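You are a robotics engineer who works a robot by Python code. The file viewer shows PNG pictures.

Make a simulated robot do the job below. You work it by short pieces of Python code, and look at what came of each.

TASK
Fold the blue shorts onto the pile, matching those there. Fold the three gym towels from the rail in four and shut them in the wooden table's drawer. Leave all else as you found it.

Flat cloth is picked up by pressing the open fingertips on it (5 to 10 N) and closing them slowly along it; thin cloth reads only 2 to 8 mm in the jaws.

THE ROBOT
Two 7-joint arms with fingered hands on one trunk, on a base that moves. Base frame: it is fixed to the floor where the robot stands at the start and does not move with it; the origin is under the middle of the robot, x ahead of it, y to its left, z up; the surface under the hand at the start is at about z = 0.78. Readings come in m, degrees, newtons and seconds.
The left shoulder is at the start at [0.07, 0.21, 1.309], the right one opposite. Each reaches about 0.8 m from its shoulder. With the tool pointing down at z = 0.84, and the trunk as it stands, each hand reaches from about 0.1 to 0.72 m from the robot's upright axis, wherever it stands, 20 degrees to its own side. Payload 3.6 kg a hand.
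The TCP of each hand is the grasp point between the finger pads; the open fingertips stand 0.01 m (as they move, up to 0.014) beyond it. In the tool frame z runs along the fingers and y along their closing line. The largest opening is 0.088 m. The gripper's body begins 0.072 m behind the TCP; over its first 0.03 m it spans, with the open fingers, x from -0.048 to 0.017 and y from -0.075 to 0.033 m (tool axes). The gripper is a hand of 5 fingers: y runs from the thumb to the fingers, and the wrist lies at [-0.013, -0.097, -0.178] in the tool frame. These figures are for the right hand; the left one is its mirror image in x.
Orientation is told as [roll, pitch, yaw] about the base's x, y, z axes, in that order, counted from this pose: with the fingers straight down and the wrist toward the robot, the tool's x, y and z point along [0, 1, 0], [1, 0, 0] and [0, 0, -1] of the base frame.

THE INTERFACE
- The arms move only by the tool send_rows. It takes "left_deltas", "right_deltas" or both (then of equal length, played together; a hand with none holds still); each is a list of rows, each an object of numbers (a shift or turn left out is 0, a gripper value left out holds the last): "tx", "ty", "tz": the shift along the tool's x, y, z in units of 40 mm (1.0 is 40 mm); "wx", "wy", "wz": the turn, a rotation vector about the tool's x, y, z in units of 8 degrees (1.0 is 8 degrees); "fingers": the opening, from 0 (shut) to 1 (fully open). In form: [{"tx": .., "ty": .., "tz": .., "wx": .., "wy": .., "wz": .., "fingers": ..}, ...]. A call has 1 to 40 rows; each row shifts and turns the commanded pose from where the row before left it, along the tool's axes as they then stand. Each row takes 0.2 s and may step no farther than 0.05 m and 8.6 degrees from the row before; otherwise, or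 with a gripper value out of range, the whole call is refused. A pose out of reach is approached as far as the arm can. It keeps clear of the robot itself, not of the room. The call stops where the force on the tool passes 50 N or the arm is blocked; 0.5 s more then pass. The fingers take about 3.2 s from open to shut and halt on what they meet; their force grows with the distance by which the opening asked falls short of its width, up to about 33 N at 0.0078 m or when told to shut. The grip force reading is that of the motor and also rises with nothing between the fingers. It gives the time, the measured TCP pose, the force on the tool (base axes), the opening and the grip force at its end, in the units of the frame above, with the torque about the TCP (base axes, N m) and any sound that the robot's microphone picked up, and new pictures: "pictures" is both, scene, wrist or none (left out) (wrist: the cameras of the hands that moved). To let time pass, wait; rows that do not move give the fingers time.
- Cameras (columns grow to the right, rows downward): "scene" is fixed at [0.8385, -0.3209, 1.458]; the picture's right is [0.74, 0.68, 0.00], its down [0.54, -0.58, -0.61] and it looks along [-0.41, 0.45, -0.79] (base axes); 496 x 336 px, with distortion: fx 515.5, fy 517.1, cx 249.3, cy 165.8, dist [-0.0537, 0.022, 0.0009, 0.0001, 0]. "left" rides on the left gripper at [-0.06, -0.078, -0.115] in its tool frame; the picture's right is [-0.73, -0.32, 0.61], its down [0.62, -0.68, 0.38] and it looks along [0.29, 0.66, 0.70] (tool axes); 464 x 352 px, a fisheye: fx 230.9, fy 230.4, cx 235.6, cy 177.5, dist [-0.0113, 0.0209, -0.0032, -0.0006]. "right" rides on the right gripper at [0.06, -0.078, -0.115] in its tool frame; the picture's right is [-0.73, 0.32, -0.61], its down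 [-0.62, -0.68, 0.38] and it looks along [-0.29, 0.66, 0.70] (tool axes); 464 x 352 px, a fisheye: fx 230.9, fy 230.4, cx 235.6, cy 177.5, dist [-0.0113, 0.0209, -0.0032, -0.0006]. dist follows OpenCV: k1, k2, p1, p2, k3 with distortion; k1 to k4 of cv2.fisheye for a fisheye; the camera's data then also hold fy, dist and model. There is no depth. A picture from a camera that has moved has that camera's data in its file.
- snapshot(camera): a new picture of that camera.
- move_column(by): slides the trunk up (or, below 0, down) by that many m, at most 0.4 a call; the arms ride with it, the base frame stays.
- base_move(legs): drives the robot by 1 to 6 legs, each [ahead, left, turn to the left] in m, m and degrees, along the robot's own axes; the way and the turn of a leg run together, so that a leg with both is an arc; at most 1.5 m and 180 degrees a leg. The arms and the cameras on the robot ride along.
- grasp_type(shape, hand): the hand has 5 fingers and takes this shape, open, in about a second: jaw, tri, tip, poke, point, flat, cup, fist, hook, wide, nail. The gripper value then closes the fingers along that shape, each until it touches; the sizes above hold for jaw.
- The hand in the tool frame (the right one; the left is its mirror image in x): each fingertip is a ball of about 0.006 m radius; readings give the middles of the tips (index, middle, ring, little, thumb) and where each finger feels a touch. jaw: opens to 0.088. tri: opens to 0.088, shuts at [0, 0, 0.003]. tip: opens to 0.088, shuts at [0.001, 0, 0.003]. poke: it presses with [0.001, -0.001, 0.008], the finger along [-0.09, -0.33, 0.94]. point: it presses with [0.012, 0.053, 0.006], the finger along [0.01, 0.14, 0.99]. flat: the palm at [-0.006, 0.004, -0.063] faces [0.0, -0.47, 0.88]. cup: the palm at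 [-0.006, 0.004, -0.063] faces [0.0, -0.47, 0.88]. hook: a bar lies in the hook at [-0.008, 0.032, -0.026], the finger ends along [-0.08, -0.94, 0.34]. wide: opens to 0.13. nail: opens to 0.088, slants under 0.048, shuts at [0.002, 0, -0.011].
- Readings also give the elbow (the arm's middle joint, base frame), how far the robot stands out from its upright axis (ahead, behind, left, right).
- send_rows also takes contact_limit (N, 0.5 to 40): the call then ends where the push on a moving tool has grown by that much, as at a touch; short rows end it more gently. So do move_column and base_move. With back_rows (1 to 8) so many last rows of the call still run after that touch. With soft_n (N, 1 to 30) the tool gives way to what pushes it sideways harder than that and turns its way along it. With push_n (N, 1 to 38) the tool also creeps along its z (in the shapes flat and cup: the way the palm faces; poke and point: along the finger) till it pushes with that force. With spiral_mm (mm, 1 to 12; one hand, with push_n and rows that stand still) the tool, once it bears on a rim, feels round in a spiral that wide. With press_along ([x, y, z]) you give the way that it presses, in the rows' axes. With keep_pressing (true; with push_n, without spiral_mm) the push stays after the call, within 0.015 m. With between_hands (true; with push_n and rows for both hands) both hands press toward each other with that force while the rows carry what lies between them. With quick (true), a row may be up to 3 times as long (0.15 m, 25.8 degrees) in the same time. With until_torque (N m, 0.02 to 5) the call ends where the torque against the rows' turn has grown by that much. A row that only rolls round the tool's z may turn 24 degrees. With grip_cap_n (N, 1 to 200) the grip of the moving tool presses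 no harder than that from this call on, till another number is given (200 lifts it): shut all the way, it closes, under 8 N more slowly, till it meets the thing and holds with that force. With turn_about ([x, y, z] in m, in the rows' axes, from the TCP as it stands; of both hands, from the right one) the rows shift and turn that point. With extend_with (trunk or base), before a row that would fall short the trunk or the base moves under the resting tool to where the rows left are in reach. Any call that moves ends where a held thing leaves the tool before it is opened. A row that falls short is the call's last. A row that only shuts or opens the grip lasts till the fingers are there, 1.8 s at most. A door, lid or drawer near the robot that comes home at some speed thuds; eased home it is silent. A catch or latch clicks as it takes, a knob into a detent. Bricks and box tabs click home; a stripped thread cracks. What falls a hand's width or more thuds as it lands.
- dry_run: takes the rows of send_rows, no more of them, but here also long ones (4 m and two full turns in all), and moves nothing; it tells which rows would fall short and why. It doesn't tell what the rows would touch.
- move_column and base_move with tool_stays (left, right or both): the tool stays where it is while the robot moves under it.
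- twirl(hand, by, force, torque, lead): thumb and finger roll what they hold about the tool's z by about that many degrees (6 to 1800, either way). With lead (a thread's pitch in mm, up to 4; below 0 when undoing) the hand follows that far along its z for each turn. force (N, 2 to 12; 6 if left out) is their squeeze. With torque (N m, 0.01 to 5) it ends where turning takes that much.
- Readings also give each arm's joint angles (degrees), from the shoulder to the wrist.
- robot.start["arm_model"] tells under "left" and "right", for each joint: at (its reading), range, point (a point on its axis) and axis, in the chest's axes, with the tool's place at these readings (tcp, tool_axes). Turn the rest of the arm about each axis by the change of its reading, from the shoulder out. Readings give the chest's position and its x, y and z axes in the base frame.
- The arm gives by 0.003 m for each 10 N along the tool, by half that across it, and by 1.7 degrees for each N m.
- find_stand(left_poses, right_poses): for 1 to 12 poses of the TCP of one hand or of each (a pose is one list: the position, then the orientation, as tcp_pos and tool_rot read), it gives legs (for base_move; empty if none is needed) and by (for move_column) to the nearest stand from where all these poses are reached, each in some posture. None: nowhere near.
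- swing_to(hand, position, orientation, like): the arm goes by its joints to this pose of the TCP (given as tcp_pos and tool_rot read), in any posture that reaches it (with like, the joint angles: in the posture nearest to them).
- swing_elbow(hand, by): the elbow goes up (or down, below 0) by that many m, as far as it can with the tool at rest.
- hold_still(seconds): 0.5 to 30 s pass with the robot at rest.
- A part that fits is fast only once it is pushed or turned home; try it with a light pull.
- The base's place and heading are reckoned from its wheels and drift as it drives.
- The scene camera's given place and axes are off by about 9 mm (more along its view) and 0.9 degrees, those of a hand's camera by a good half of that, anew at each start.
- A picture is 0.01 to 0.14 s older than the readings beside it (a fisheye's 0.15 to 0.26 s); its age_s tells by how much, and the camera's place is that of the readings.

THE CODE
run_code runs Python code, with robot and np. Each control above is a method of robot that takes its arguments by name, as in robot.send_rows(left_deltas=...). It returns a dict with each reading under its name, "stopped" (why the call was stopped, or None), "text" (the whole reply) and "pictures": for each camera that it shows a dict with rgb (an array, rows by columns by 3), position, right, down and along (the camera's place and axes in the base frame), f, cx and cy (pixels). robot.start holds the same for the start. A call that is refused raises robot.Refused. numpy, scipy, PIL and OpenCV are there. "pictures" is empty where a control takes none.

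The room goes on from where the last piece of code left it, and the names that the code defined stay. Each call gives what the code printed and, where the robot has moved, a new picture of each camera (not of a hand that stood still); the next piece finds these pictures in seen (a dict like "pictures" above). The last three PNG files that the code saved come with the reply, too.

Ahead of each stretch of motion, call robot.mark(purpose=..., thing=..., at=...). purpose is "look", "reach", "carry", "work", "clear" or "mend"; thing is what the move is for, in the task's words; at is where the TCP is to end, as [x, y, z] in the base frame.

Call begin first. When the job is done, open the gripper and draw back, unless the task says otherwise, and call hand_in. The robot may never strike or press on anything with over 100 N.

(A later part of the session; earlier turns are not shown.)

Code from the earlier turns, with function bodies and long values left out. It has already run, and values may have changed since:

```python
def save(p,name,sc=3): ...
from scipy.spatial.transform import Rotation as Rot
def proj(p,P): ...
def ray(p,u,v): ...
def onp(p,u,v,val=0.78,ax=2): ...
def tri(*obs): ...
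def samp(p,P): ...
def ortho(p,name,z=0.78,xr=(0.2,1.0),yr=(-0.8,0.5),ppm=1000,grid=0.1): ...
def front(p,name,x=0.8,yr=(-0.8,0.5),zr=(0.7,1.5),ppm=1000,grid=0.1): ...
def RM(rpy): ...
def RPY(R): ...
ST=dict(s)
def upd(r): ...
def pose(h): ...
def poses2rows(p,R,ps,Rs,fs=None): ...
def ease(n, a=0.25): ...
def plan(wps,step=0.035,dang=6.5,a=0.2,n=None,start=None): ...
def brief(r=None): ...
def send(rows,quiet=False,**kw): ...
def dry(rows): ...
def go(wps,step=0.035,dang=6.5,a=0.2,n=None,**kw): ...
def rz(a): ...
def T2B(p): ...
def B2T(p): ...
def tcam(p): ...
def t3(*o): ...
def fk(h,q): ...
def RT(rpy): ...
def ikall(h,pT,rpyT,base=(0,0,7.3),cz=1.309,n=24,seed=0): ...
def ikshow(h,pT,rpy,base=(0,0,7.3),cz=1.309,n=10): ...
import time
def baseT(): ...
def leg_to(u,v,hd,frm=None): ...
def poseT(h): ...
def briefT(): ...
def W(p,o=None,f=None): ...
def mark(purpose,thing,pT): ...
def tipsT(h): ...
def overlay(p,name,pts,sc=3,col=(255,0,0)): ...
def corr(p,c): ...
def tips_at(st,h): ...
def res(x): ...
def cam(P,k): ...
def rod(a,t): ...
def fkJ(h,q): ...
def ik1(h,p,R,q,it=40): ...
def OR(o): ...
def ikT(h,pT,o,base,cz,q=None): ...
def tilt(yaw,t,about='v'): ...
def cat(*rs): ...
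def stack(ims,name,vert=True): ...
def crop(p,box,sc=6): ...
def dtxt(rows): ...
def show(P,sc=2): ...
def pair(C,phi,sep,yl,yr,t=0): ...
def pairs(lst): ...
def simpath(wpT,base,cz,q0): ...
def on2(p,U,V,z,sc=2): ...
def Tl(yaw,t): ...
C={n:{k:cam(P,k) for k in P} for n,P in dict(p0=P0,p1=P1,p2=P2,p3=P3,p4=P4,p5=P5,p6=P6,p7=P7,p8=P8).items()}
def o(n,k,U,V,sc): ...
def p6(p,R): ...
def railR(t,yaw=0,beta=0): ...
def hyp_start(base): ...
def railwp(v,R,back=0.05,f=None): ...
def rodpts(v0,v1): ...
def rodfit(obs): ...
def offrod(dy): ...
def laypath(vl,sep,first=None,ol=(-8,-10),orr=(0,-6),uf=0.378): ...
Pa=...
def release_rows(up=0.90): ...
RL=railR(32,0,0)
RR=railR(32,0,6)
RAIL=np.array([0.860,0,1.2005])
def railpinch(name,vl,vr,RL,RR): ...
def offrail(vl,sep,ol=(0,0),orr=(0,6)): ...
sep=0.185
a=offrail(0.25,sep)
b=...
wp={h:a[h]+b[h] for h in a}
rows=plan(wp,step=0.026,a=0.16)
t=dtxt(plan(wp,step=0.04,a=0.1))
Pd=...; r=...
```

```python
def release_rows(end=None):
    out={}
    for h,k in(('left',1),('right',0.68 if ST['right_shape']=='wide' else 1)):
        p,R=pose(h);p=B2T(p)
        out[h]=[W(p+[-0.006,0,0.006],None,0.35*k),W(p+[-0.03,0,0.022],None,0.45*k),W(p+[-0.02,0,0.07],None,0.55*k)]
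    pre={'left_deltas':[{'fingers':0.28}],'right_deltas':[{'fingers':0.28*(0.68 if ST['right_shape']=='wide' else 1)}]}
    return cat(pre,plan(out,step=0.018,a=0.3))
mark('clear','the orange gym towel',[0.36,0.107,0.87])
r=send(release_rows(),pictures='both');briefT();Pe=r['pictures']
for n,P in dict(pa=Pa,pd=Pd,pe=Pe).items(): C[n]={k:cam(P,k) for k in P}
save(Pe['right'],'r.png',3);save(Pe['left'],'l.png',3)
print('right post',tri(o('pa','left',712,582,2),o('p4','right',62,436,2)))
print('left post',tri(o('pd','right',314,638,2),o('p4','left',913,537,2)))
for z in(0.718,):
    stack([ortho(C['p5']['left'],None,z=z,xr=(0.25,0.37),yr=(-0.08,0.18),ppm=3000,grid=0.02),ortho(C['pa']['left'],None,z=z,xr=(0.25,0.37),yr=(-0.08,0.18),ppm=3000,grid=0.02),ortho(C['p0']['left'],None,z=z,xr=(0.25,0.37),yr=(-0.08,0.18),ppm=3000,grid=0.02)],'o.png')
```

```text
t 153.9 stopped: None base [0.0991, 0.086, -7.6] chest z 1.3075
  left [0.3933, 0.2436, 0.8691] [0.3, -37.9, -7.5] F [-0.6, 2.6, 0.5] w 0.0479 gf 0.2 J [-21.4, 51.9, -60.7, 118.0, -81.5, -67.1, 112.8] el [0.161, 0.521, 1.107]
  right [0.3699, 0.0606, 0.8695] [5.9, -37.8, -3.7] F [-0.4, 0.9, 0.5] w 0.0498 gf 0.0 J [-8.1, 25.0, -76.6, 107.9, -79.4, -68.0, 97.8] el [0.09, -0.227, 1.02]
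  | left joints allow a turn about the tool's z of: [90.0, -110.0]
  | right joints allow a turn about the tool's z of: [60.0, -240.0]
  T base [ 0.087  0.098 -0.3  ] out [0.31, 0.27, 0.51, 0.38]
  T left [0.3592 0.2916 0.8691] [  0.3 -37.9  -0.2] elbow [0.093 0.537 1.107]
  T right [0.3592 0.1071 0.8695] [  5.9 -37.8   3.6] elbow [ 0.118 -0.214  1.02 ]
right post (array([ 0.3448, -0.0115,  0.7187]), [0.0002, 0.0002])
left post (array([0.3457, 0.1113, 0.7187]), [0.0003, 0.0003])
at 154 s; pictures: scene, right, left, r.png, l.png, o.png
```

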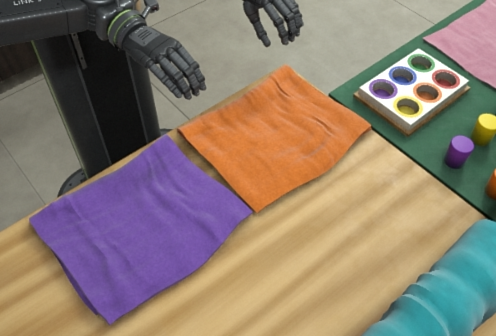

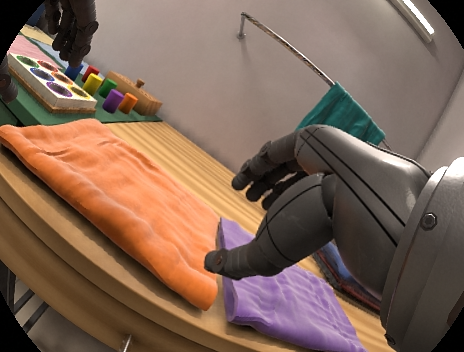

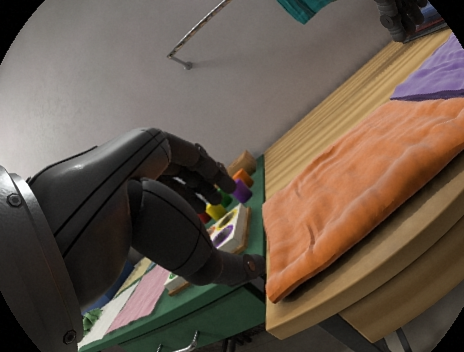

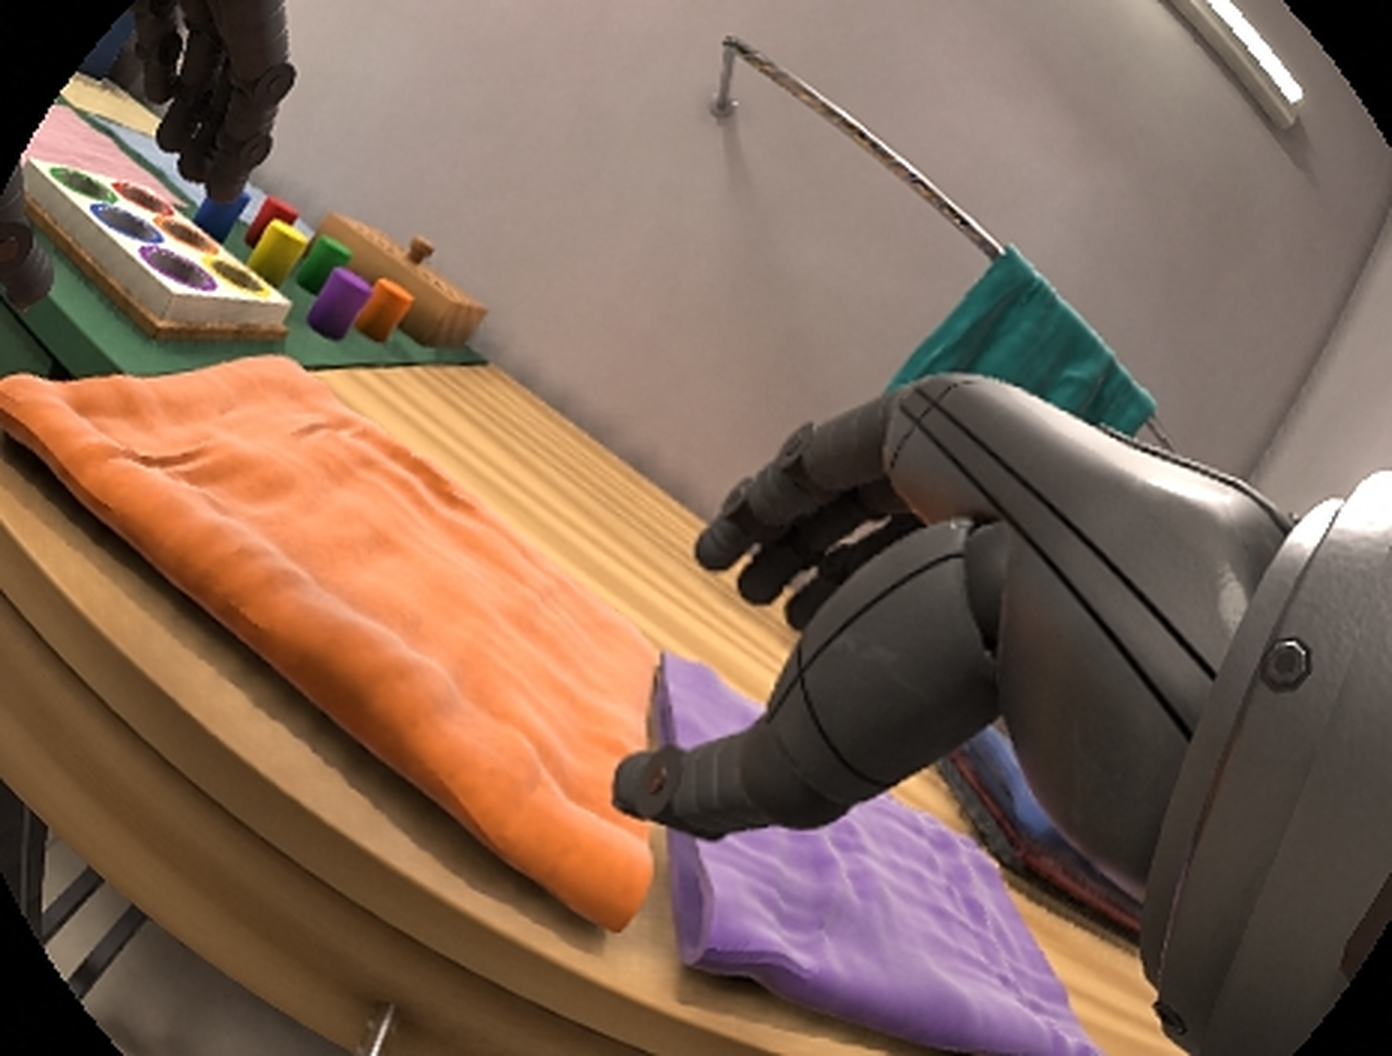

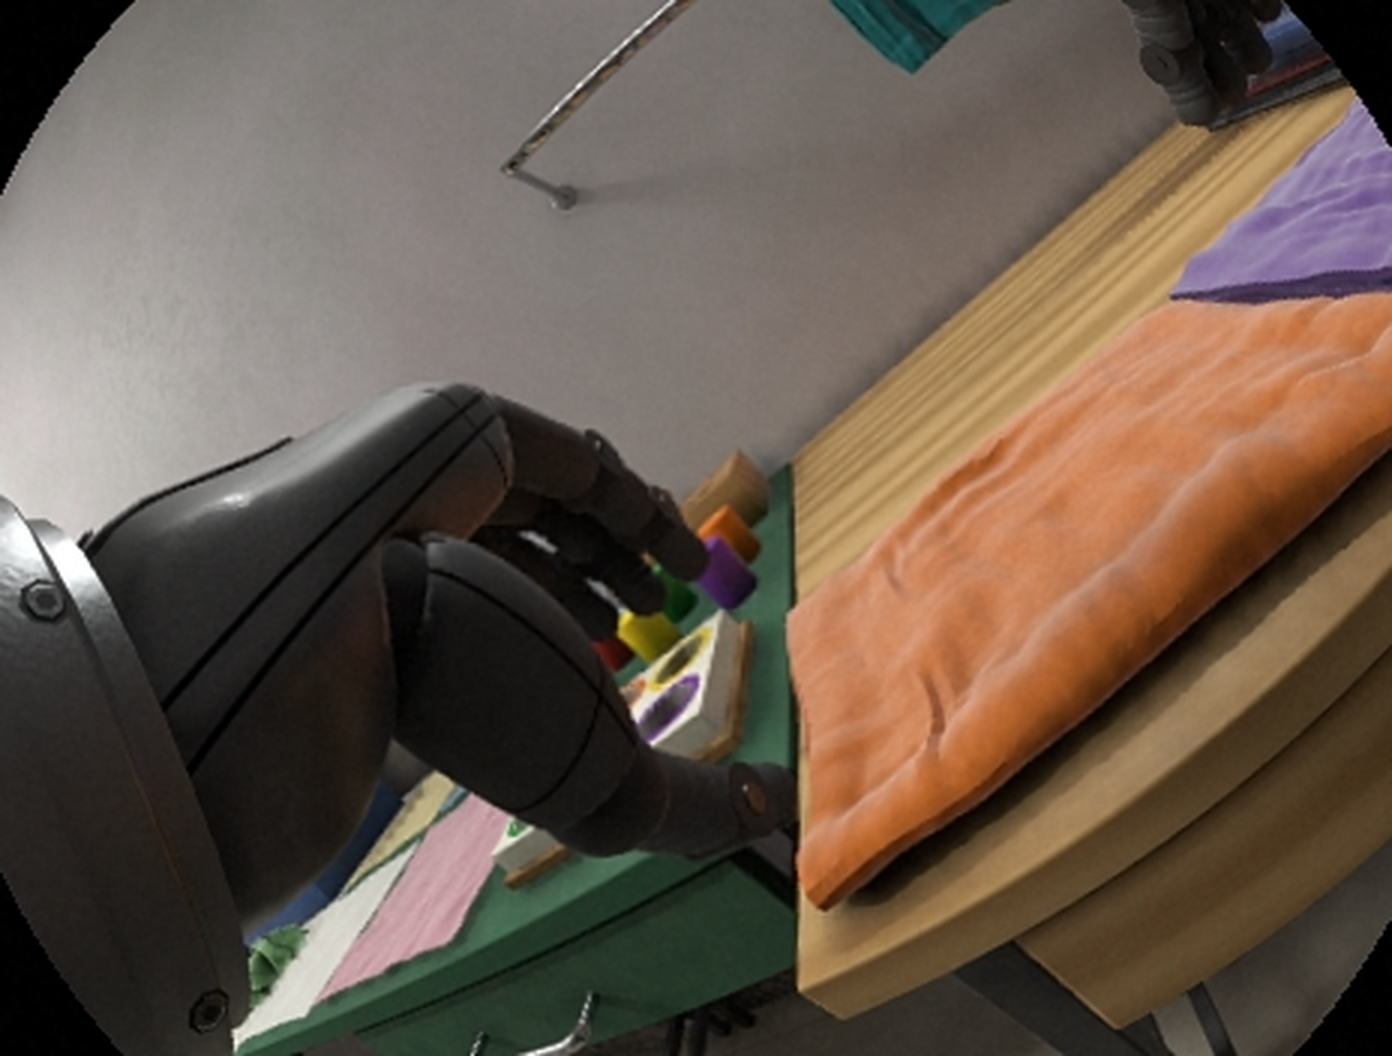

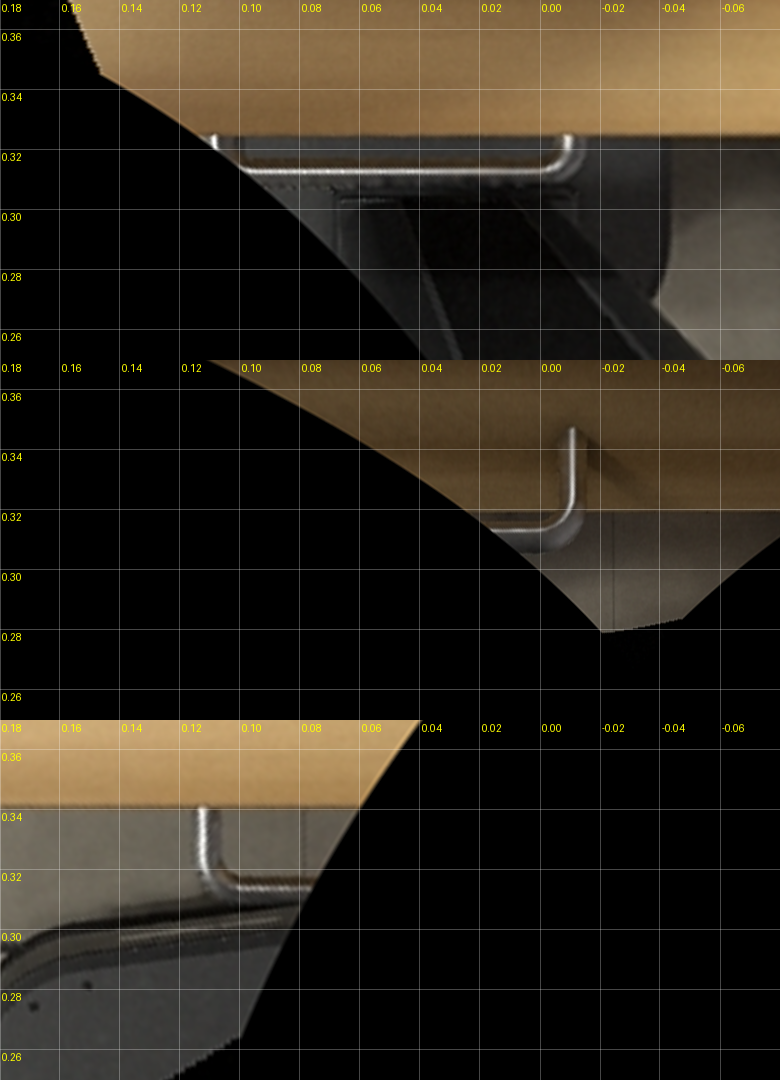

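```python
def hyp(base,cz):
    st=hyp_start(base);dz=cz-ST['chest position'][2]
    return {h:(p+[0,0,dz],R) for h,(p,R) in st.items()}
def rollT(yaw,a): return Rot.from_euler('x',a,degrees=True).as_matrix()@RM([0,0,yaw])   # a>0: fingers point toward +v
print(rollT(-90,20).round(2))
def foldwp(vc,un,uf,vend,sdir,und=0.115,tl=24,zf=0.69):
    # sdir: direction of the hands' travel along v while laying
    sep=uf-un;a=-sdir*tl
    pts=[(un,vc,0.85,0),(un,vc,0.795,0),(un,vc,0.90,0),(und+0.03,vend-sdir*0.075,0.87,a*0.5),(und,vend-sdir*0.075,zf+0.09,a*0.7),(und,vend,zf+0.025,a),(und,vend+sdir*0.04,zf+0.11,a)]
    return {'left':[W([u,v,z],rollT(-90,t)) for u,v,z,t in pts],'right':[W([u+sep,v,z],rollT(90,t)) for u,v,z,t in pts]}
def short(t): return 'ok' if 'every row' in t else ' | '.join(x.split('; the last')[0].split('; another')[0].replace(' hand would fall short','') for x in t.split(' / '))[:170]
t0=time.time()
for b in[(-0.07,0.08,0),(-0.07,0.08,20),(-0.03,0.08,15),(-0.11,0.08,25)]:
  for cz in(1.25,1.15):
    o1=short(dtxt(plan(foldwp(0.2,0.39,0.535,0.173,-1),step=0.045,dang=8,a=0.05,start=hyp(b,cz))))
    o2=short(dtxt(plan(foldwp(-0.068,0.385,0.53,-0.073,1),step=0.045,dang=8,a=0.05,start=hyp(b,cz))))
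    print(b,cz,'\n   O',o1,'\n   P',o2)
print(time.time()-t0)
```

```text
[[ 1.    0.    0.  ]
 [ 0.   -0.94  0.34]
 [ 0.   -0.34 -0.94]]
(-0.07, 0.08, 0) 1.25 
   O right: row 14, 15, 16, 17 (row 14: the arm is stretched; short by 0.003 m and 2.0 degrees 
   P right: row 18 (row 18: the arm is stretched; short by 0.025 m and 0.0 degrees
(-0.07, 0.08, 0) 1.15 
   O left: row 26, 27, 28 (row 26: joint 4 at its end (1 is at the shoulder); short by 0.032 m and 1.0 degrees | right: row 16, 17 (row 16: the arm is stretched; short by 0.00 
   P ok
(-0.07, 0.08, 20) 1.25 
   O ok 
   P left: row 18, 19, 20, 21, 30, 31, 32, 33 (row 18: the arm would meet the robot's body; short by 0.005 m and 6.0 degrees | right: row 34 (row 34: the arm would meet the ot
Traceback (most recent call last):
  File "code46", line 17, in <module>
    o2=short(dtxt(plan(foldwp(-0.068,0.385,0.53,-0.073,1),step=0.045,dang=8,a=0.05,start=hyp(b,cz))))
             ~~~~^^^^^^^^^^^^^^^^^^^^^^^^^^^^^^^^^^^^^^^^^^^^^^^^^^^^^^^^^^^^^^^^^^^^^^^^^^^^^^^^^^^
  File "code20", line 3, in dtxt
    t=robot.dry_run(**rows)['text'];return ' / '.join(l for l in t.split('\n') if 'fingertips' not in l)
      ~~~~~~~~~~~~~^^^^^^^^
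Refused: the rows must be a list of 1 to 40 entries
at 154 s; pictures: scene
```

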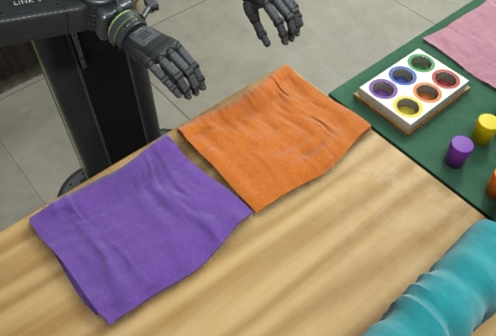

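```python
def longrows(wp,start=None):
    out={}
    for h in wp:
        p,R=start[h] if start else pose(h);ps=[];Rs=[]
        for w in wp[h]:
            ps.append(w[0] if w[0] is not None else (ps[-1] if ps else p));Rs.append(w[1] if w[1] is not None else (Rs[-1] if Rs else R))
        out[h+'_deltas']=poses2rows(p,R,ps,Rs)
    return out
def chk(wp,b=None,cz=None):
    return short(dtxt(longrows(wp,hyp(b,cz or ST['chest position'][2]) if b is not None else None)))
for b in[(-0.06,0.05,8),(-0.05,0.04,5),(-0.07,0.08,10),(-0.04,0.06,8)]:
  for cz in(1.25,1.21):
    print(b,cz,'\n   O',chk(foldwp(0.2,0.39,0.535,0.173,-1),b,cz),'\n   P',chk(foldwp(-0.068,0.385,0.53,-0.073,1),b,cz),'\n   T',chk(foldwp(0.05,0.385,0.53,0.03,-1),b,cz))
print('pull')
for b in[(-0.06,0.05,8),(-0.15,0.15,0),(-0.2,0.1,8),(-0.12,0.2,8),(-0.25,0.1,8)]:
    wp={'right':[W([0.27,0.055,0.77],railR(40)),W([0.312,0.055,0.718],railR(40))]+[W([u,0.055,0.718],railR(t)) for u,t in((0.25,35),(0.2,30),(0.15,25),(0.1,20),(0.06,20),(0.02,20))]}
    print(b,chk(wp,b,1.23))
```

```text
(-0.06, 0.05, 8) 1.25 
   O right: row 1, 2, 3 (row 1: the arm is stretched; short by 0.008 m and 2.0 degrees 
   P ok 
   T ok
(-0.06, 0.05, 8) 1.21 
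   O left: row 4 (row 4: joint 4 at its end (1 is at the shoulder); short by 0.008 m and 0.0 degrees | right: row 2, 3 (row 2: the arm is stretched; short by 0.043 m and 0.0 d 
   P ok 
   T ok
(-0.05, 0.04, 5) 1.25 
   O right: row 1, 2, 3 (row 1: the arm is stretched; short by 0.013 m and 3.0 degrees 
   P ok 
   T ok
(-0.05, 0.04, 5) 1.21 
   O left: row 4 (row 4: joint 4 at its end (1 is at the shoulder); short by 0.028 m and 1.0 degrees | right: row 1, 2, 3 (row 1: the arm is stretched; short by 0.004 m and 1. 
   P ok 
   T left: row 4 (row 4: joint 4 at its end (1 is at the shoulder); short by 0.007 m and 0.0 degrees
(-0.07, 0.08, 10) 1.25 
   O left: row 7 (row 7: joint 6, 7 at its end (1 is at the shoulder); short by 0.007 m and 0.0 degrees | right: row 2, 3 (row 2: joint 3 at its end (1 is at the shoulder); sh 
   P ok 
   T ok
(-0.07, 0.08, 10) 1.21 
   O right: row 2 (row 2: the arm is stretched; short by 0.015 m and 0.0 degrees 
   P ok 
   T ok
(-0.04, 0.06, 8) 1.25 
   O left: row 7 (row 7: joint 6, 7 at its end (1 is at the shoulder); short by 0.01 m and 0.0 degrees | right: row 2 (row 2: the arm is stretched; short by 0.027 m and 0.0 de 
   P ok 
   T ok
(-0.04, 0.06, 8) 1.21 
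   O left: row 4, 5 (row 4: joint 4 at its end (1 is at the shoulder); short by 0.032 m and 2.0 degrees 
   P ok 
   T ok
pull
(-0.06, 0.05, 8) right: row 7, 8 (row 7: the arm would meet the robot's body; short by 0.02 m and 0.0 degrees; no clear posture reaches the last pose from here; it does with the base -0.0
(-0.15, 0.15, 0) ok
(-0.2, 0.1, 8) ok
(-0.12, 0.2, 8) ok
(-0.25, 0.1, 8) ok
at 154 s; pictures: scene
```

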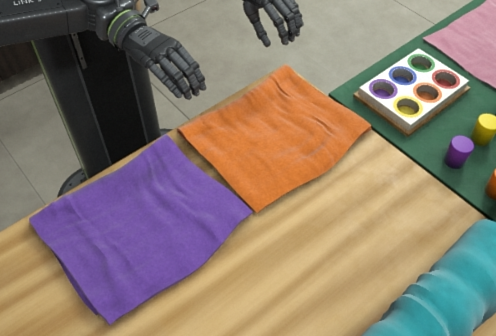

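```python
for b in[(-0.08,0.17,10),(-0.08,0.2,5),(-0.09,0.18,15),(-0.07,0.2,0),(-0.1,0.16,15)]:
    wp={'right':[W([0.27,0.055,0.77],railR(40)),W([0.312,0.055,0.718],railR(40))]+[W([u,0.055,0.718],railR(t)) for u,t in((0.25,38),(0.2,34),(0.15,30),(0.1,26),(0.06,24),(0.02,22))]}
    print(b,'\n  pull',chk(wp,b,1.25),'\n  O',chk(foldwp(0.2,0.39,0.535,0.173,-1),b,1.25))
# what stands behind the robot, from the fixed camera
S=C['p0']['scene']
print(onp(S,268/3,152/3,0.0).round(2),onp(S,413/3,30/3,0.0).round(2),onp(S,0,285/3,0).round(2),onp(S,75/3,245/3,0).round(2))
```

```text
(-0.08, 0.17, 10) 
  pull right: row 7, 8 (row 7: the arm would meet the robot's body; short by 0.016 m and 1.0 degrees; no clear posture reaches the last pose from here; it does with the base 0.0 
  O right: row 2 (row 2: the arm is stretched; short by 0.013 m and 0.0 degrees
(-0.08, 0.2, 5) 
  pull ok 
  O right: row 2 (row 2: the arm is stretched; short by 0.04 m and 0.0 degrees
(-0.09, 0.18, 15) 
  pull right: row 7, 8 (row 7: the arm would meet the robot's body; short by 0.014 m and 1.0 degrees; no clear posture reaches the last pose from here; it does with the base 0.0 
  O ok
(-0.07, 0.2, 0) 
  pull ok 
  O right: row 1, 2, 3 (row 1: joint 3 at its end (1 is at the shoulder); short by 0.004 m and 1.0 degrees
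(-0.1, 0.16, 15) 
  pull right: row 7, 8 (row 7: the arm would meet the robot's body; short by 0.006 m and 0.0 degrees; no clear posture reaches the last pose from here; it does with the base 0.0 
  O right: row 2 (row 2: the arm is stretched; short by 0.019 m and 0.0 degrees
[-0.86  0.38  0.  ] [-0.97  0.69  0.  ] [-0.86 -0.02  0.  ] [-0.87  0.09  0.  ]
at 154 s; pictures: scene
```

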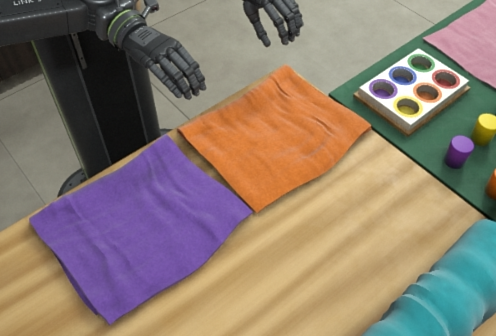

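```python
for b in[(-0.08,0.2,12),(-0.08,0.22,15),(-0.07,0.21,10),(-0.09,0.2,15)]:
  for cz in(1.25,1.22):
    wp={'right':[W([0.27,0.04,0.77],railR(40)),W([0.312,0.04,0.718],railR(40))]+[W([u,0.04,0.718],railR(t)) for u,t in((0.25,38),(0.2,34),(0.15,30),(0.1,26),(0.06,24),(0.02,22))]}
    print(b,cz,'\n  pull',chk(wp,b,cz)[:90],'\n  O',chk(foldwp(0.2,0.39,0.53,0.173,-1),b,cz))
```

```text
(-0.08, 0.2, 12) 1.25 
  pull right: row 8 (row 8: the arm would meet the robot's body; short by 0.009 m and 0.0 degrees 
  O ok
(-0.08, 0.2, 12) 1.22 
  pull ok 
  O ok
(-0.08, 0.22, 15) 1.25 
  pull right: row 8 (row 8: the arm would meet the robot's body; short by 0.019 m and 1.0 degrees 
  O ok
(-0.08, 0.22, 15) 1.22 
  pull right: row 8 (row 8: the arm would meet the robot's body; short by 0.011 m and 1.0 degrees 
  O ok
(-0.07, 0.21, 10) 1.25 
  pull right: row 8 (row 8: the arm would meet the robot's body; short by 0.017 m and 1.0 degrees 
  O ok
(-0.07, 0.21, 10) 1.22 
  pull right: row 8 (row 8: the arm would meet the robot's body; short by 0.012 m and 1.0 degrees 
  O ok
(-0.09, 0.2, 15) 1.25 
  pull ok 
  O ok
(-0.09, 0.2, 15) 1.22 
  pull ok 
  O ok
at 154 s; pictures: scene
```

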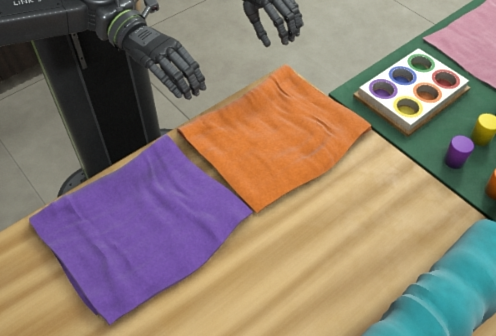

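```python
HB=np.array([0.312,0.042,0.718])
mark('reach',"the wooden table's drawer",HB)
r=upd(robot.base_move(legs=[leg_to(-0.085,0.2,13)]));print(r['stopped'])
r=upd(robot.move_column(by=-0.07));print(r['stopped']);briefT()
Rh=railR(42)
rows=plan({'right':[W(HB-0.045*Rh[:,2],Rh,0.24)]},step=0.03);t=dtxt(rows);print(t)
if 'every row' in t:
    r=send(rows,pictures='both');briefT();Pf=r['pictures'];print(ST['right_fingertips'])
    overlay(cam(Pf,'right'),'r.png',[[0.312,v,0.718] for v in np.arange(-0.01,0.111,0.01)]+[[0.345,-0.011,0.7187],[0.345,0.111,0.7187]],3)
```

```text
None
None
  T base [-0.089  0.205 13.3  ] out [0.31, 0.27, 0.51, 0.38]
  T left [0.1337 0.4523 0.7993] [  0.3 -38.   13.4] elbow [-0.181  0.629  1.038]
  T right [0.1766 0.2724 0.7997] [  5.9 -37.8  17.1] elbow [ 0.018 -0.095  0.95 ]
every row is in reach
t 160.2 stopped: None base [-0.0621, 0.2149, 6.0] chest z 1.237
  left [0.1902, 0.4313, 0.7992] [0.3, -38.0, 6.1] F [-1.2, 1.7, 1.1] w 0.0479 gf 0.1 J [-21.3, 52.0, -60.8, 118.1, -81.5, -67.2, 112.9] el [-0.1, 0.647, 1.037]
  right [0.2855, 0.0057, 0.7515] [0.1, -42.1, -7.1] F [0.1, 1.0, 0.9] w 0.032 gf 0.0 J [-19.2, 42.2, -51.5, 101.4, -82.2, -67.4, 121.7] el [-0.014, -0.1839, 1.002]
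  | right joints allow a turn about the tool's z of: [120.0, -230.0]
  T base [-0.089  0.205 13.3  ] out [0.35, 0.27, 0.51, 0.48]
  T left [0.1339 0.452  0.7992] [  0.3 -38.   13.4] elbow [-0.181  0.629  1.037]
  T right [0.2825 0.0419 0.7515] [  0.1 -42.1   0.2] elbow [ 0.009 -0.184  1.002]
[[0.0057, 0.0214, 0.003], [-0.0088, 0.0221, 0.0029], [-0.0226, 0.0233, 0.0003], [-0.0356, 0.0238, -0.0099], [0.0004, -0.024, 0.0028]]
at 160 s; pictures: scene, right, left, r.png
```

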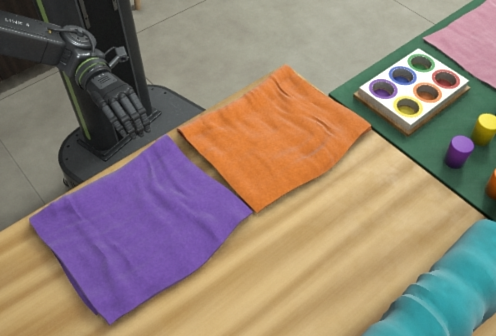

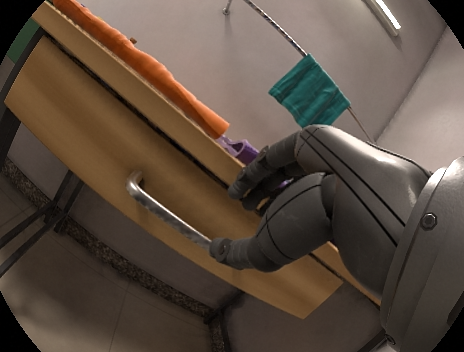

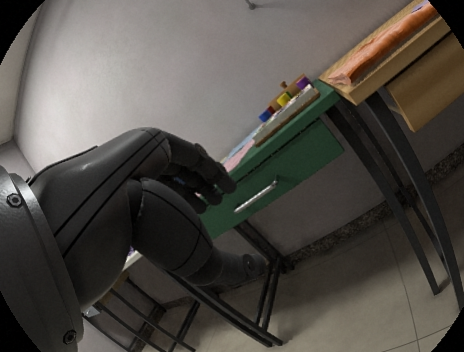

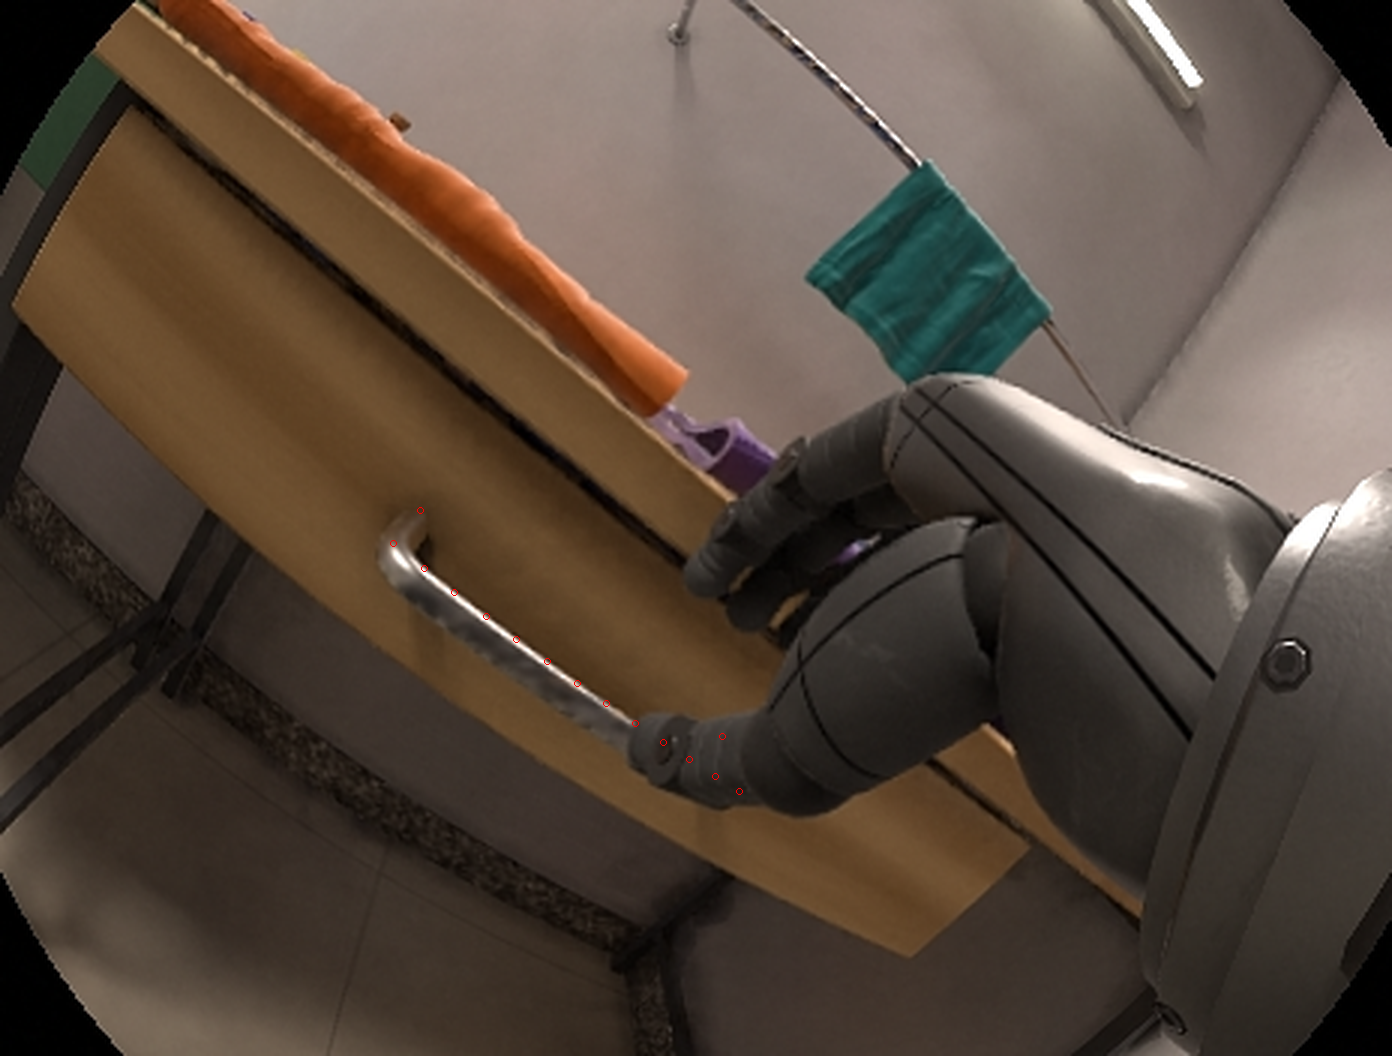

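```python
HB=np.array([0.311,0.042,0.7145])
mark('reach',"the wooden table's drawer",HB)
r=go({'right':[W(HB+0.004*Rh[:,2],Rh)]},step=0.012,contact_limit=6,quiet=True);print(r['stopped'])
if not r['stopped']:
    r=send({'right_deltas':[{'fingers':0}]},grip_cap_n=200);print(ST['right_fingertips'])
    p=poseT('right')[0]
    print(chk({'right':[W(p+[-0.15,0,0],railR(42)),W(p+[-0.25,0,0],railR(42)),W(p+[-0.29,0,0],railR(42))]}))
    print(chk({'right':[W(p+[-0.15,0,0],railR(32)),W(p+[-0.25,0,0],railR(25)),W(p+[-0.29,0,0],railR(22))]}))
    mark('work',"the wooden table's drawer",p+[-0.17,0,0])
    r=go({'right':[W(p+[-0.17,0,0],railR(33))]},step=0.012,a=0.3,soft_n=10,pictures='both');briefT()
```

```text
None
t 164.8 stopped: None base [-0.0621, 0.215, 6.0] chest z 1.2369
  left [0.191, 0.4314, 0.7989] [0.3, -37.9, 6.1] F [-1.1, 2.1, 1.0] w 0.0479 gf 0.0 J [-21.3, 52.0, -60.8, 118.1, -81.5, -67.2, 112.9] el [-0.1, 0.647, 1.037]
  right [0.3186, 0.002, 0.7101] [-1.0, -41.8, -6.8] F [4.6, 1.6, 1.4] w 0.0013 gf 32.8 J [-12.9, 36.9, -51.7, 88.6, -83.2, -63.2, 126.5] el [0.006, -0.159, 0.98]
  | left_mean force: [-1.07, 1.84, 1.09]
  | right_mean force: [1.16, 0.94, 2.04]
  | right_touch: [[0.005, 0.0043, -0.0009], [-0.0086, 0.0025, -0.0001], [-0.0243, 0.0049, -0.0013], [-0.0388, 0.0036, -0.0052], [0.0007, -0.0049, -0.0018]]
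  | right joints allow a turn about the tool's z of: [140.0, -240.0]
[[0.0052, 0.0046, 0.0031], [-0.008, 0.0065, 0.0034], [-0.0242, 0.0081, -0.0003], [-0.0357, 0.005, -0.0106], [0.0014, -0.0065, 0.0018]]
right: row 3 (row 3: the arm would meet the robot's body; short by 0.024 m and 0.0 degrees; no clear posture reaches the last pose from here; it does with the base 0.071 
ok
t 168.9 stopped: None base [-0.0621, 0.2149, 6.0] chest z 1.237
  left [0.1915, 0.4311, 0.7987] [0.4, -37.9, 6.0] F [-1.1, 2.1, 0.9] w 0.0479 gf 0.1 J [-21.3, 52.0, -60.8, 118.1, -81.5, -67.2, 112.9] el [-0.1, 0.647, 1.037]
  right [0.154, 0.0225, 0.7093] [0.0, -33.6, -6.9] F [13.4, -1.3, -0.1] w 0.0007 gf 33.3 J [-30.9, 38.3, -56.7, 97.8, -88.7, -73.1, 126.2] el [-0.07, -0.172, 1.009]
  | right_touch: [[0.005, 0.0053, -0.0011], [-0.0082, 0.0043, -0.0005], [-0.0246, 0.0061, -0.0011], [-0.0393, 0.005, -0.0043], [0.0004, -0.004, -0.0018]]
  | right joints allow a turn about the tool's z of: [130.0, -230.0]
  T base [-0.089  0.205 13.3  ] out [0.31, 0.27, 0.51, 0.46]
  T left [0.1352 0.4519 0.7987] [  0.4 -37.9  13.3] elbow [-0.181  0.629  1.037]
  T right [0.1499 0.0419 0.7093] [ -0.  -33.6   0.4] elbow [-0.048 -0.18   1.009]
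at 169 s; pictures: scene, right
```

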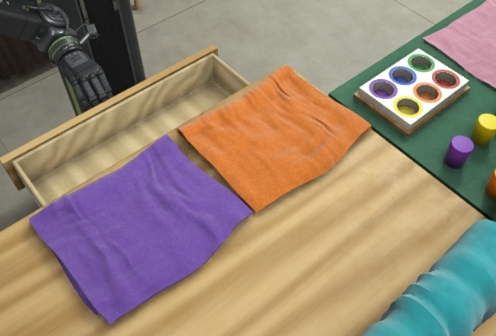

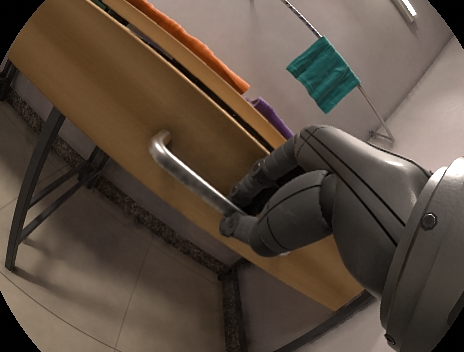

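```python
p=poseT('right')[0]
mark('work',"the wooden table's drawer",p+[-0.125,0,0])
r=go({'right':[W(p+[-0.125,0,0],railR(22))]},step=0.008,a=0.1,contact_limit=14,pictures='both');briefT();Pg=r['pictures']
save(Pg['scene'],'s.png',3)
```

```text
t 174.3 stopped: None base [-0.0621, 0.2149, 6.0] chest z 1.2377
  left [0.1912, 0.431, 0.7989] [0.4, -37.9, 6.0] F [-1.2, 2.0, 1.1] w 0.0479 gf 0.0 J [-21.3, 51.9, -60.8, 117.9, -81.5, -67.2, 113.0] el [-0.1, 0.647, 1.038]
  right [0.0348, 0.0374, 0.7086] [0.2, -22.4, -7.6] F [12.5, -1.9, -7.3] w 0.0007 gf 32.8 J [-48.7, 33.1, -50.6, 99.4, -95.1, -69.0, 126.3] el [-0.145, -0.157, 1.046]
  | right_touch: [[0.0054, 0.005, -0.001], [-0.0082, 0.0037, -0.0006], [-0.0236, 0.0055, -0.0011], [-0.0376, 0.0064, -0.0065], [0.0, -0.0041, -0.0025]]
  | right hand out of reach, approached as far as the arm can: row 17 (row 17: the arm would meet the robot's body; short by 0.003 m and 0.0 degrees)
  | right joints allow a turn about the tool's z of: [0.0, 0.0]
  T base [-0.089  0.205 13.3  ] out [0.31, 0.27, 0.51, 0.44]
  T left [0.1349 0.4518 0.7989] [  0.4 -37.9  13.3] elbow [-0.181  0.629  1.038]
  T right [0.0298 0.0415 0.7086] [  0.2 -22.4  -0.3] elbow [-0.124 -0.174  1.046]
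at 174 s; pictures: scene, right, s.png
```

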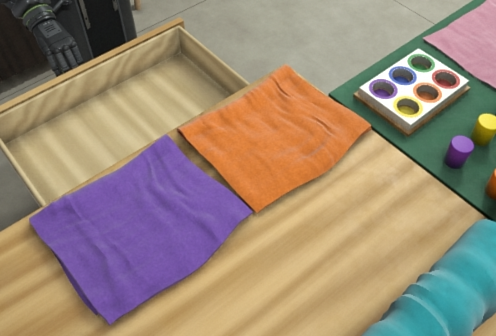

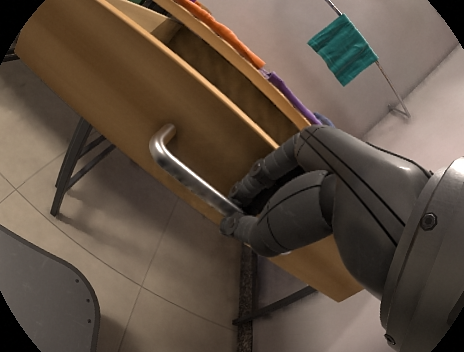

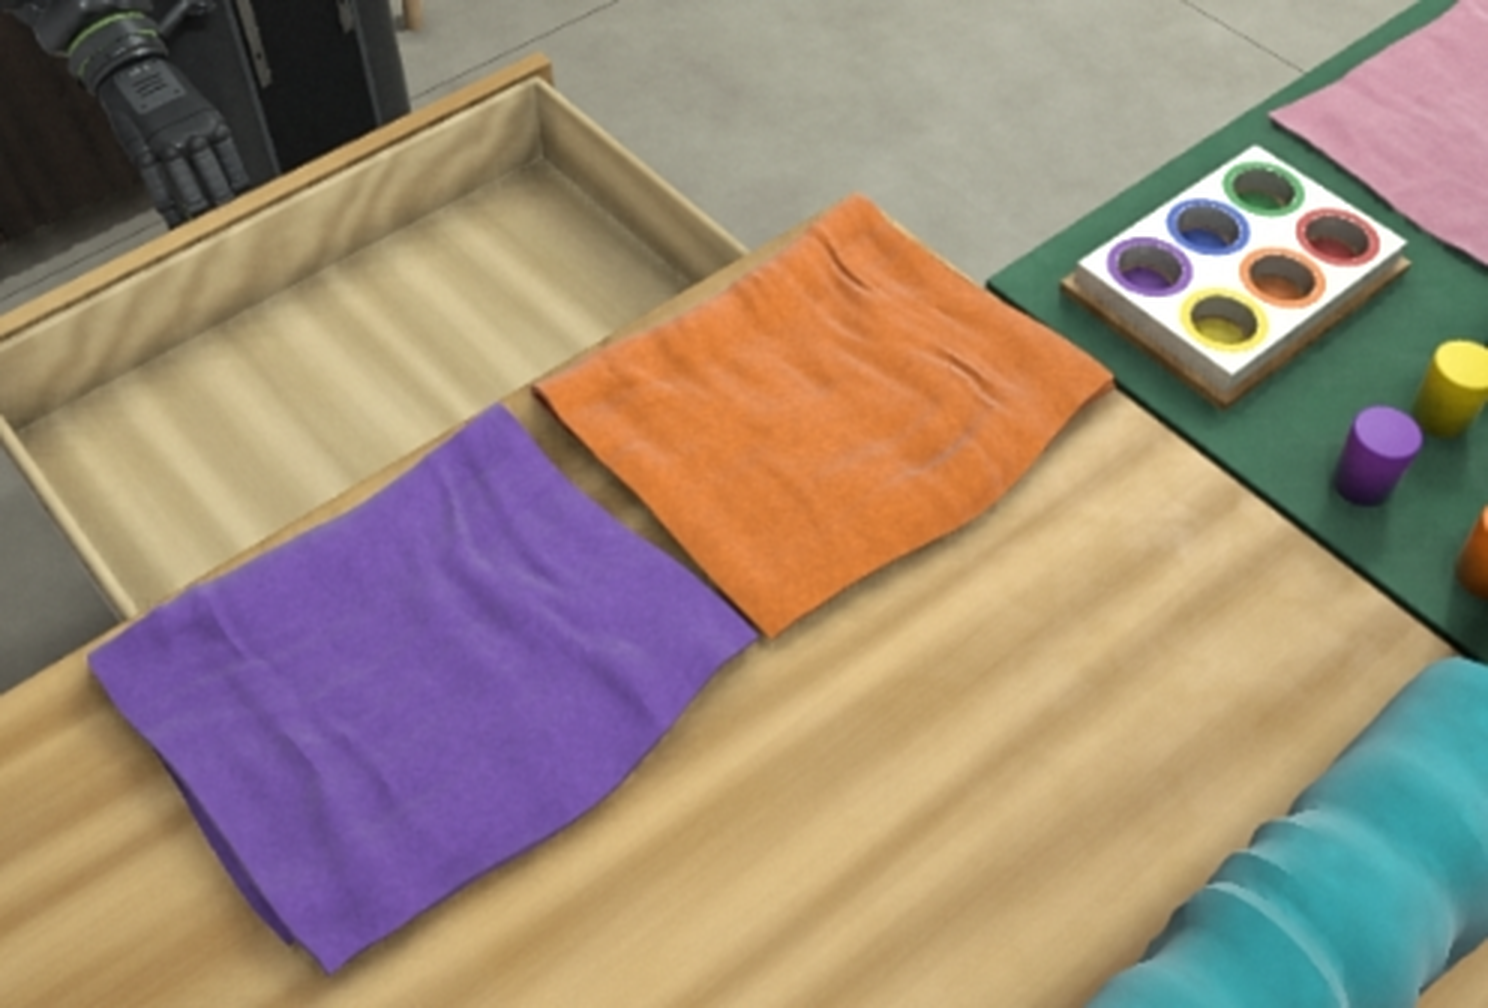

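```python
S=cam(Pg,'scene');Rg=cam(Pg,'right')
def s3(U,V,val,ax=2): return onp(S,U/3-.5,V/3-.5,val,ax).round(4)
print('panel top corners',s3(541,54,0.749),s3(551,66,0.749))
for z in(0.735,0.74,0.745): print(z,'inner top corner',s3(534,84,z),'left wall',s3(735,255,z),'right wall inner',s3(8,425,z),s3(137,612,z))
u0=s3(534,84,0.74)[0]
print('floor corner',s3(543,152,u0,0),s3(22,428,u0,0))
print('panel corner tri',tri((S,541/3-.5,54/3-.5),(Rg,30,0)) )
ortho(S,'o.png',z=0.79,xr=(0.28,0.65),yr=(-0.25,0.38),ppm=2000,grid=0.05)
print(onp(S,*[a for a in proj(S,np.array([0,0,0.]))[:2]],0))
```

```text
panel top corners [0.0654 0.2836 0.749 ] [0.0814 0.281  0.749 ]
0.735 inner top corner [0.0747 0.2691 0.735 ] left wall [0.3042 0.2672 0.735 ] right wall inner [ 0.1313 -0.1613  0.735 ] [ 0.3045 -0.1628  0.735 ]
0.74 inner top corner [0.0802 0.2658 0.74  ] left wall [0.3082 0.2639 0.74  ] right wall inner [ 0.1364 -0.1616  0.74  ] [ 0.3085 -0.1631  0.74  ]
0.745 inner top corner [0.0858 0.2624 0.745 ] left wall [0.3121 0.2606 0.745 ] right wall inner [ 0.1416 -0.1619  0.745 ] [ 0.3124 -0.1634  0.745 ]
floor corner [0.0802 0.2661 0.6767] [ 0.0802 -0.1517  0.6775]
panel corner tri (array([0.0542, 0.2877, 0.7303]), [0.0084, 0.0084])
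[ 2.22044605e-16 -4.99600361e-16  0.00000000e+00]
at 174 s; pictures: o.png
```

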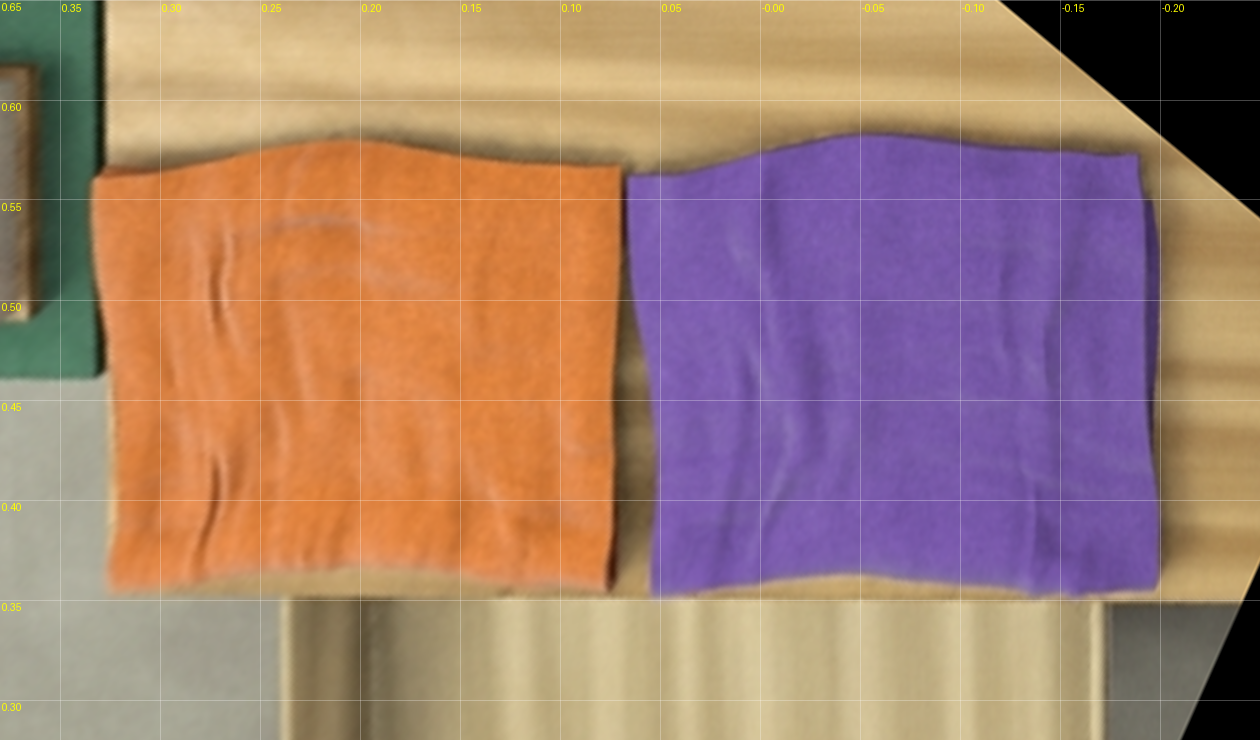

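```python
p=poseT('right')[0]
mark('clear',"the wooden table's drawer",p+[0,0,0.07])
r=send({'right_deltas':[{'fingers':0.22}]},quiet=True);print(r['stopped'],ST['right_width'],ST['right_contact_force'],poseT('right'))
p=poseT('right')[0]
wp={'right':[W(p+[-0.004,0,0.035],railR(24),0.22),W(p+[0.005,0,0.085],railR(24),0.3),W([0.2,0.06,0.89],tilt(35,12),0.68),W([0.45,0.14,0.89],tilt(75,3),0.68),W([0.538,0.202,0.845],RM([0,0,90]),0.68)],
    'left':[W([0.14,0.45,0.82],tilt(8,36),0.6),W([0.16,0.44,0.85],tilt(0,32),0.8),W([0.25,0.38,0.885],tilt(-35,18),1),W([0.36,0.26,0.88],tilt(-75,4),1),W([0.396,0.201,0.845],RM([0,0,-90]),1)]}
rows=plan(wp,step=0.034,a=0.2);t=dtxt(rows);print(len(rows['left_deltas']),t)
if 'every row' in t:
    mark('reach','the orange gym towel',[0.538,0.202,0.845])
    r=send(rows,pictures='both');briefT();Ph=r['pictures']
    tp=np.r_[tipsT('left'),tipsT('right')];dn=tp.copy();dn[:,2]=0.79
    overlay(cam(Ph,'scene'),'s.png',tp,3);overlay(cam(Ph,'right'),'r.png',dn,2);overlay(cam(Ph,'left'),'l.png',dn,2)
```

```text
None 0.0271 [-6.2, 2.2, -1.9] (array([0.02791677, 0.04178593, 0.7062    ]), array([ -1.3, -23. ,   1.1]))
24 right hand would fall short: row 2, 3, 9, 10, 11 (row 2: the arm would meet the robot's body; short by 0.011 m and 1.0 degrees; another posture of the arm reaches the last pose; with extend_with the robot looks for a place from which the rows are in reach)
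at 177 s; pictures: scene, right
```

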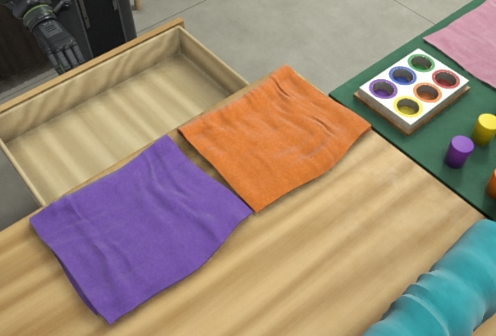

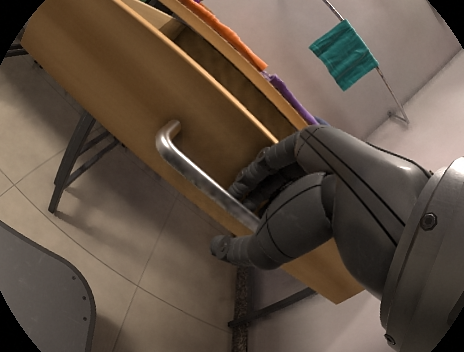

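```python
p=poseT('right')[0]
wp['right']=[W(p+[0.0,-0.004,0.028],tilt(2,23),0.2),W(p+[0.004,-0.03,0.08],tilt(3,22),0.3),W([0.22,-0.01,0.87],tilt(25,12),0.68),W([0.45,0.12,0.88],tilt(72,3),0.68),W([0.538,0.202,0.845],RM([0,0,90]),0.68)]
rows=plan(wp,step=0.034,a=0.25);t=dtxt(rows);print(len(rows['left_deltas']),t)
if 'every row' in t:
    mark('reach','the orange gym towel',[0.538,0.202,0.845])
    r=send(rows,pictures='both');briefT();Ph=r['pictures']
    tp=np.r_[tipsT('left'),tipsT('right')];dn=tp.copy();dn[:,2]=0.79
    overlay(cam(Ph,'scene'),'s.png',tp,3);overlay(cam(Ph,'right'),'r.png',dn,2);overlay(cam(Ph,'left'),'l.png',dn,2)
```

```text
26 right hand would fall short: row 2, 3, 4, 5, 6 (row 2: the arm would meet the robot's body; short by 0.007 m and 0.0 degrees; another posture of the arm reaches the last pose; with extend_with the robot looks for a place from which the rows are in reach)
at 177 s; pictures: scene
```

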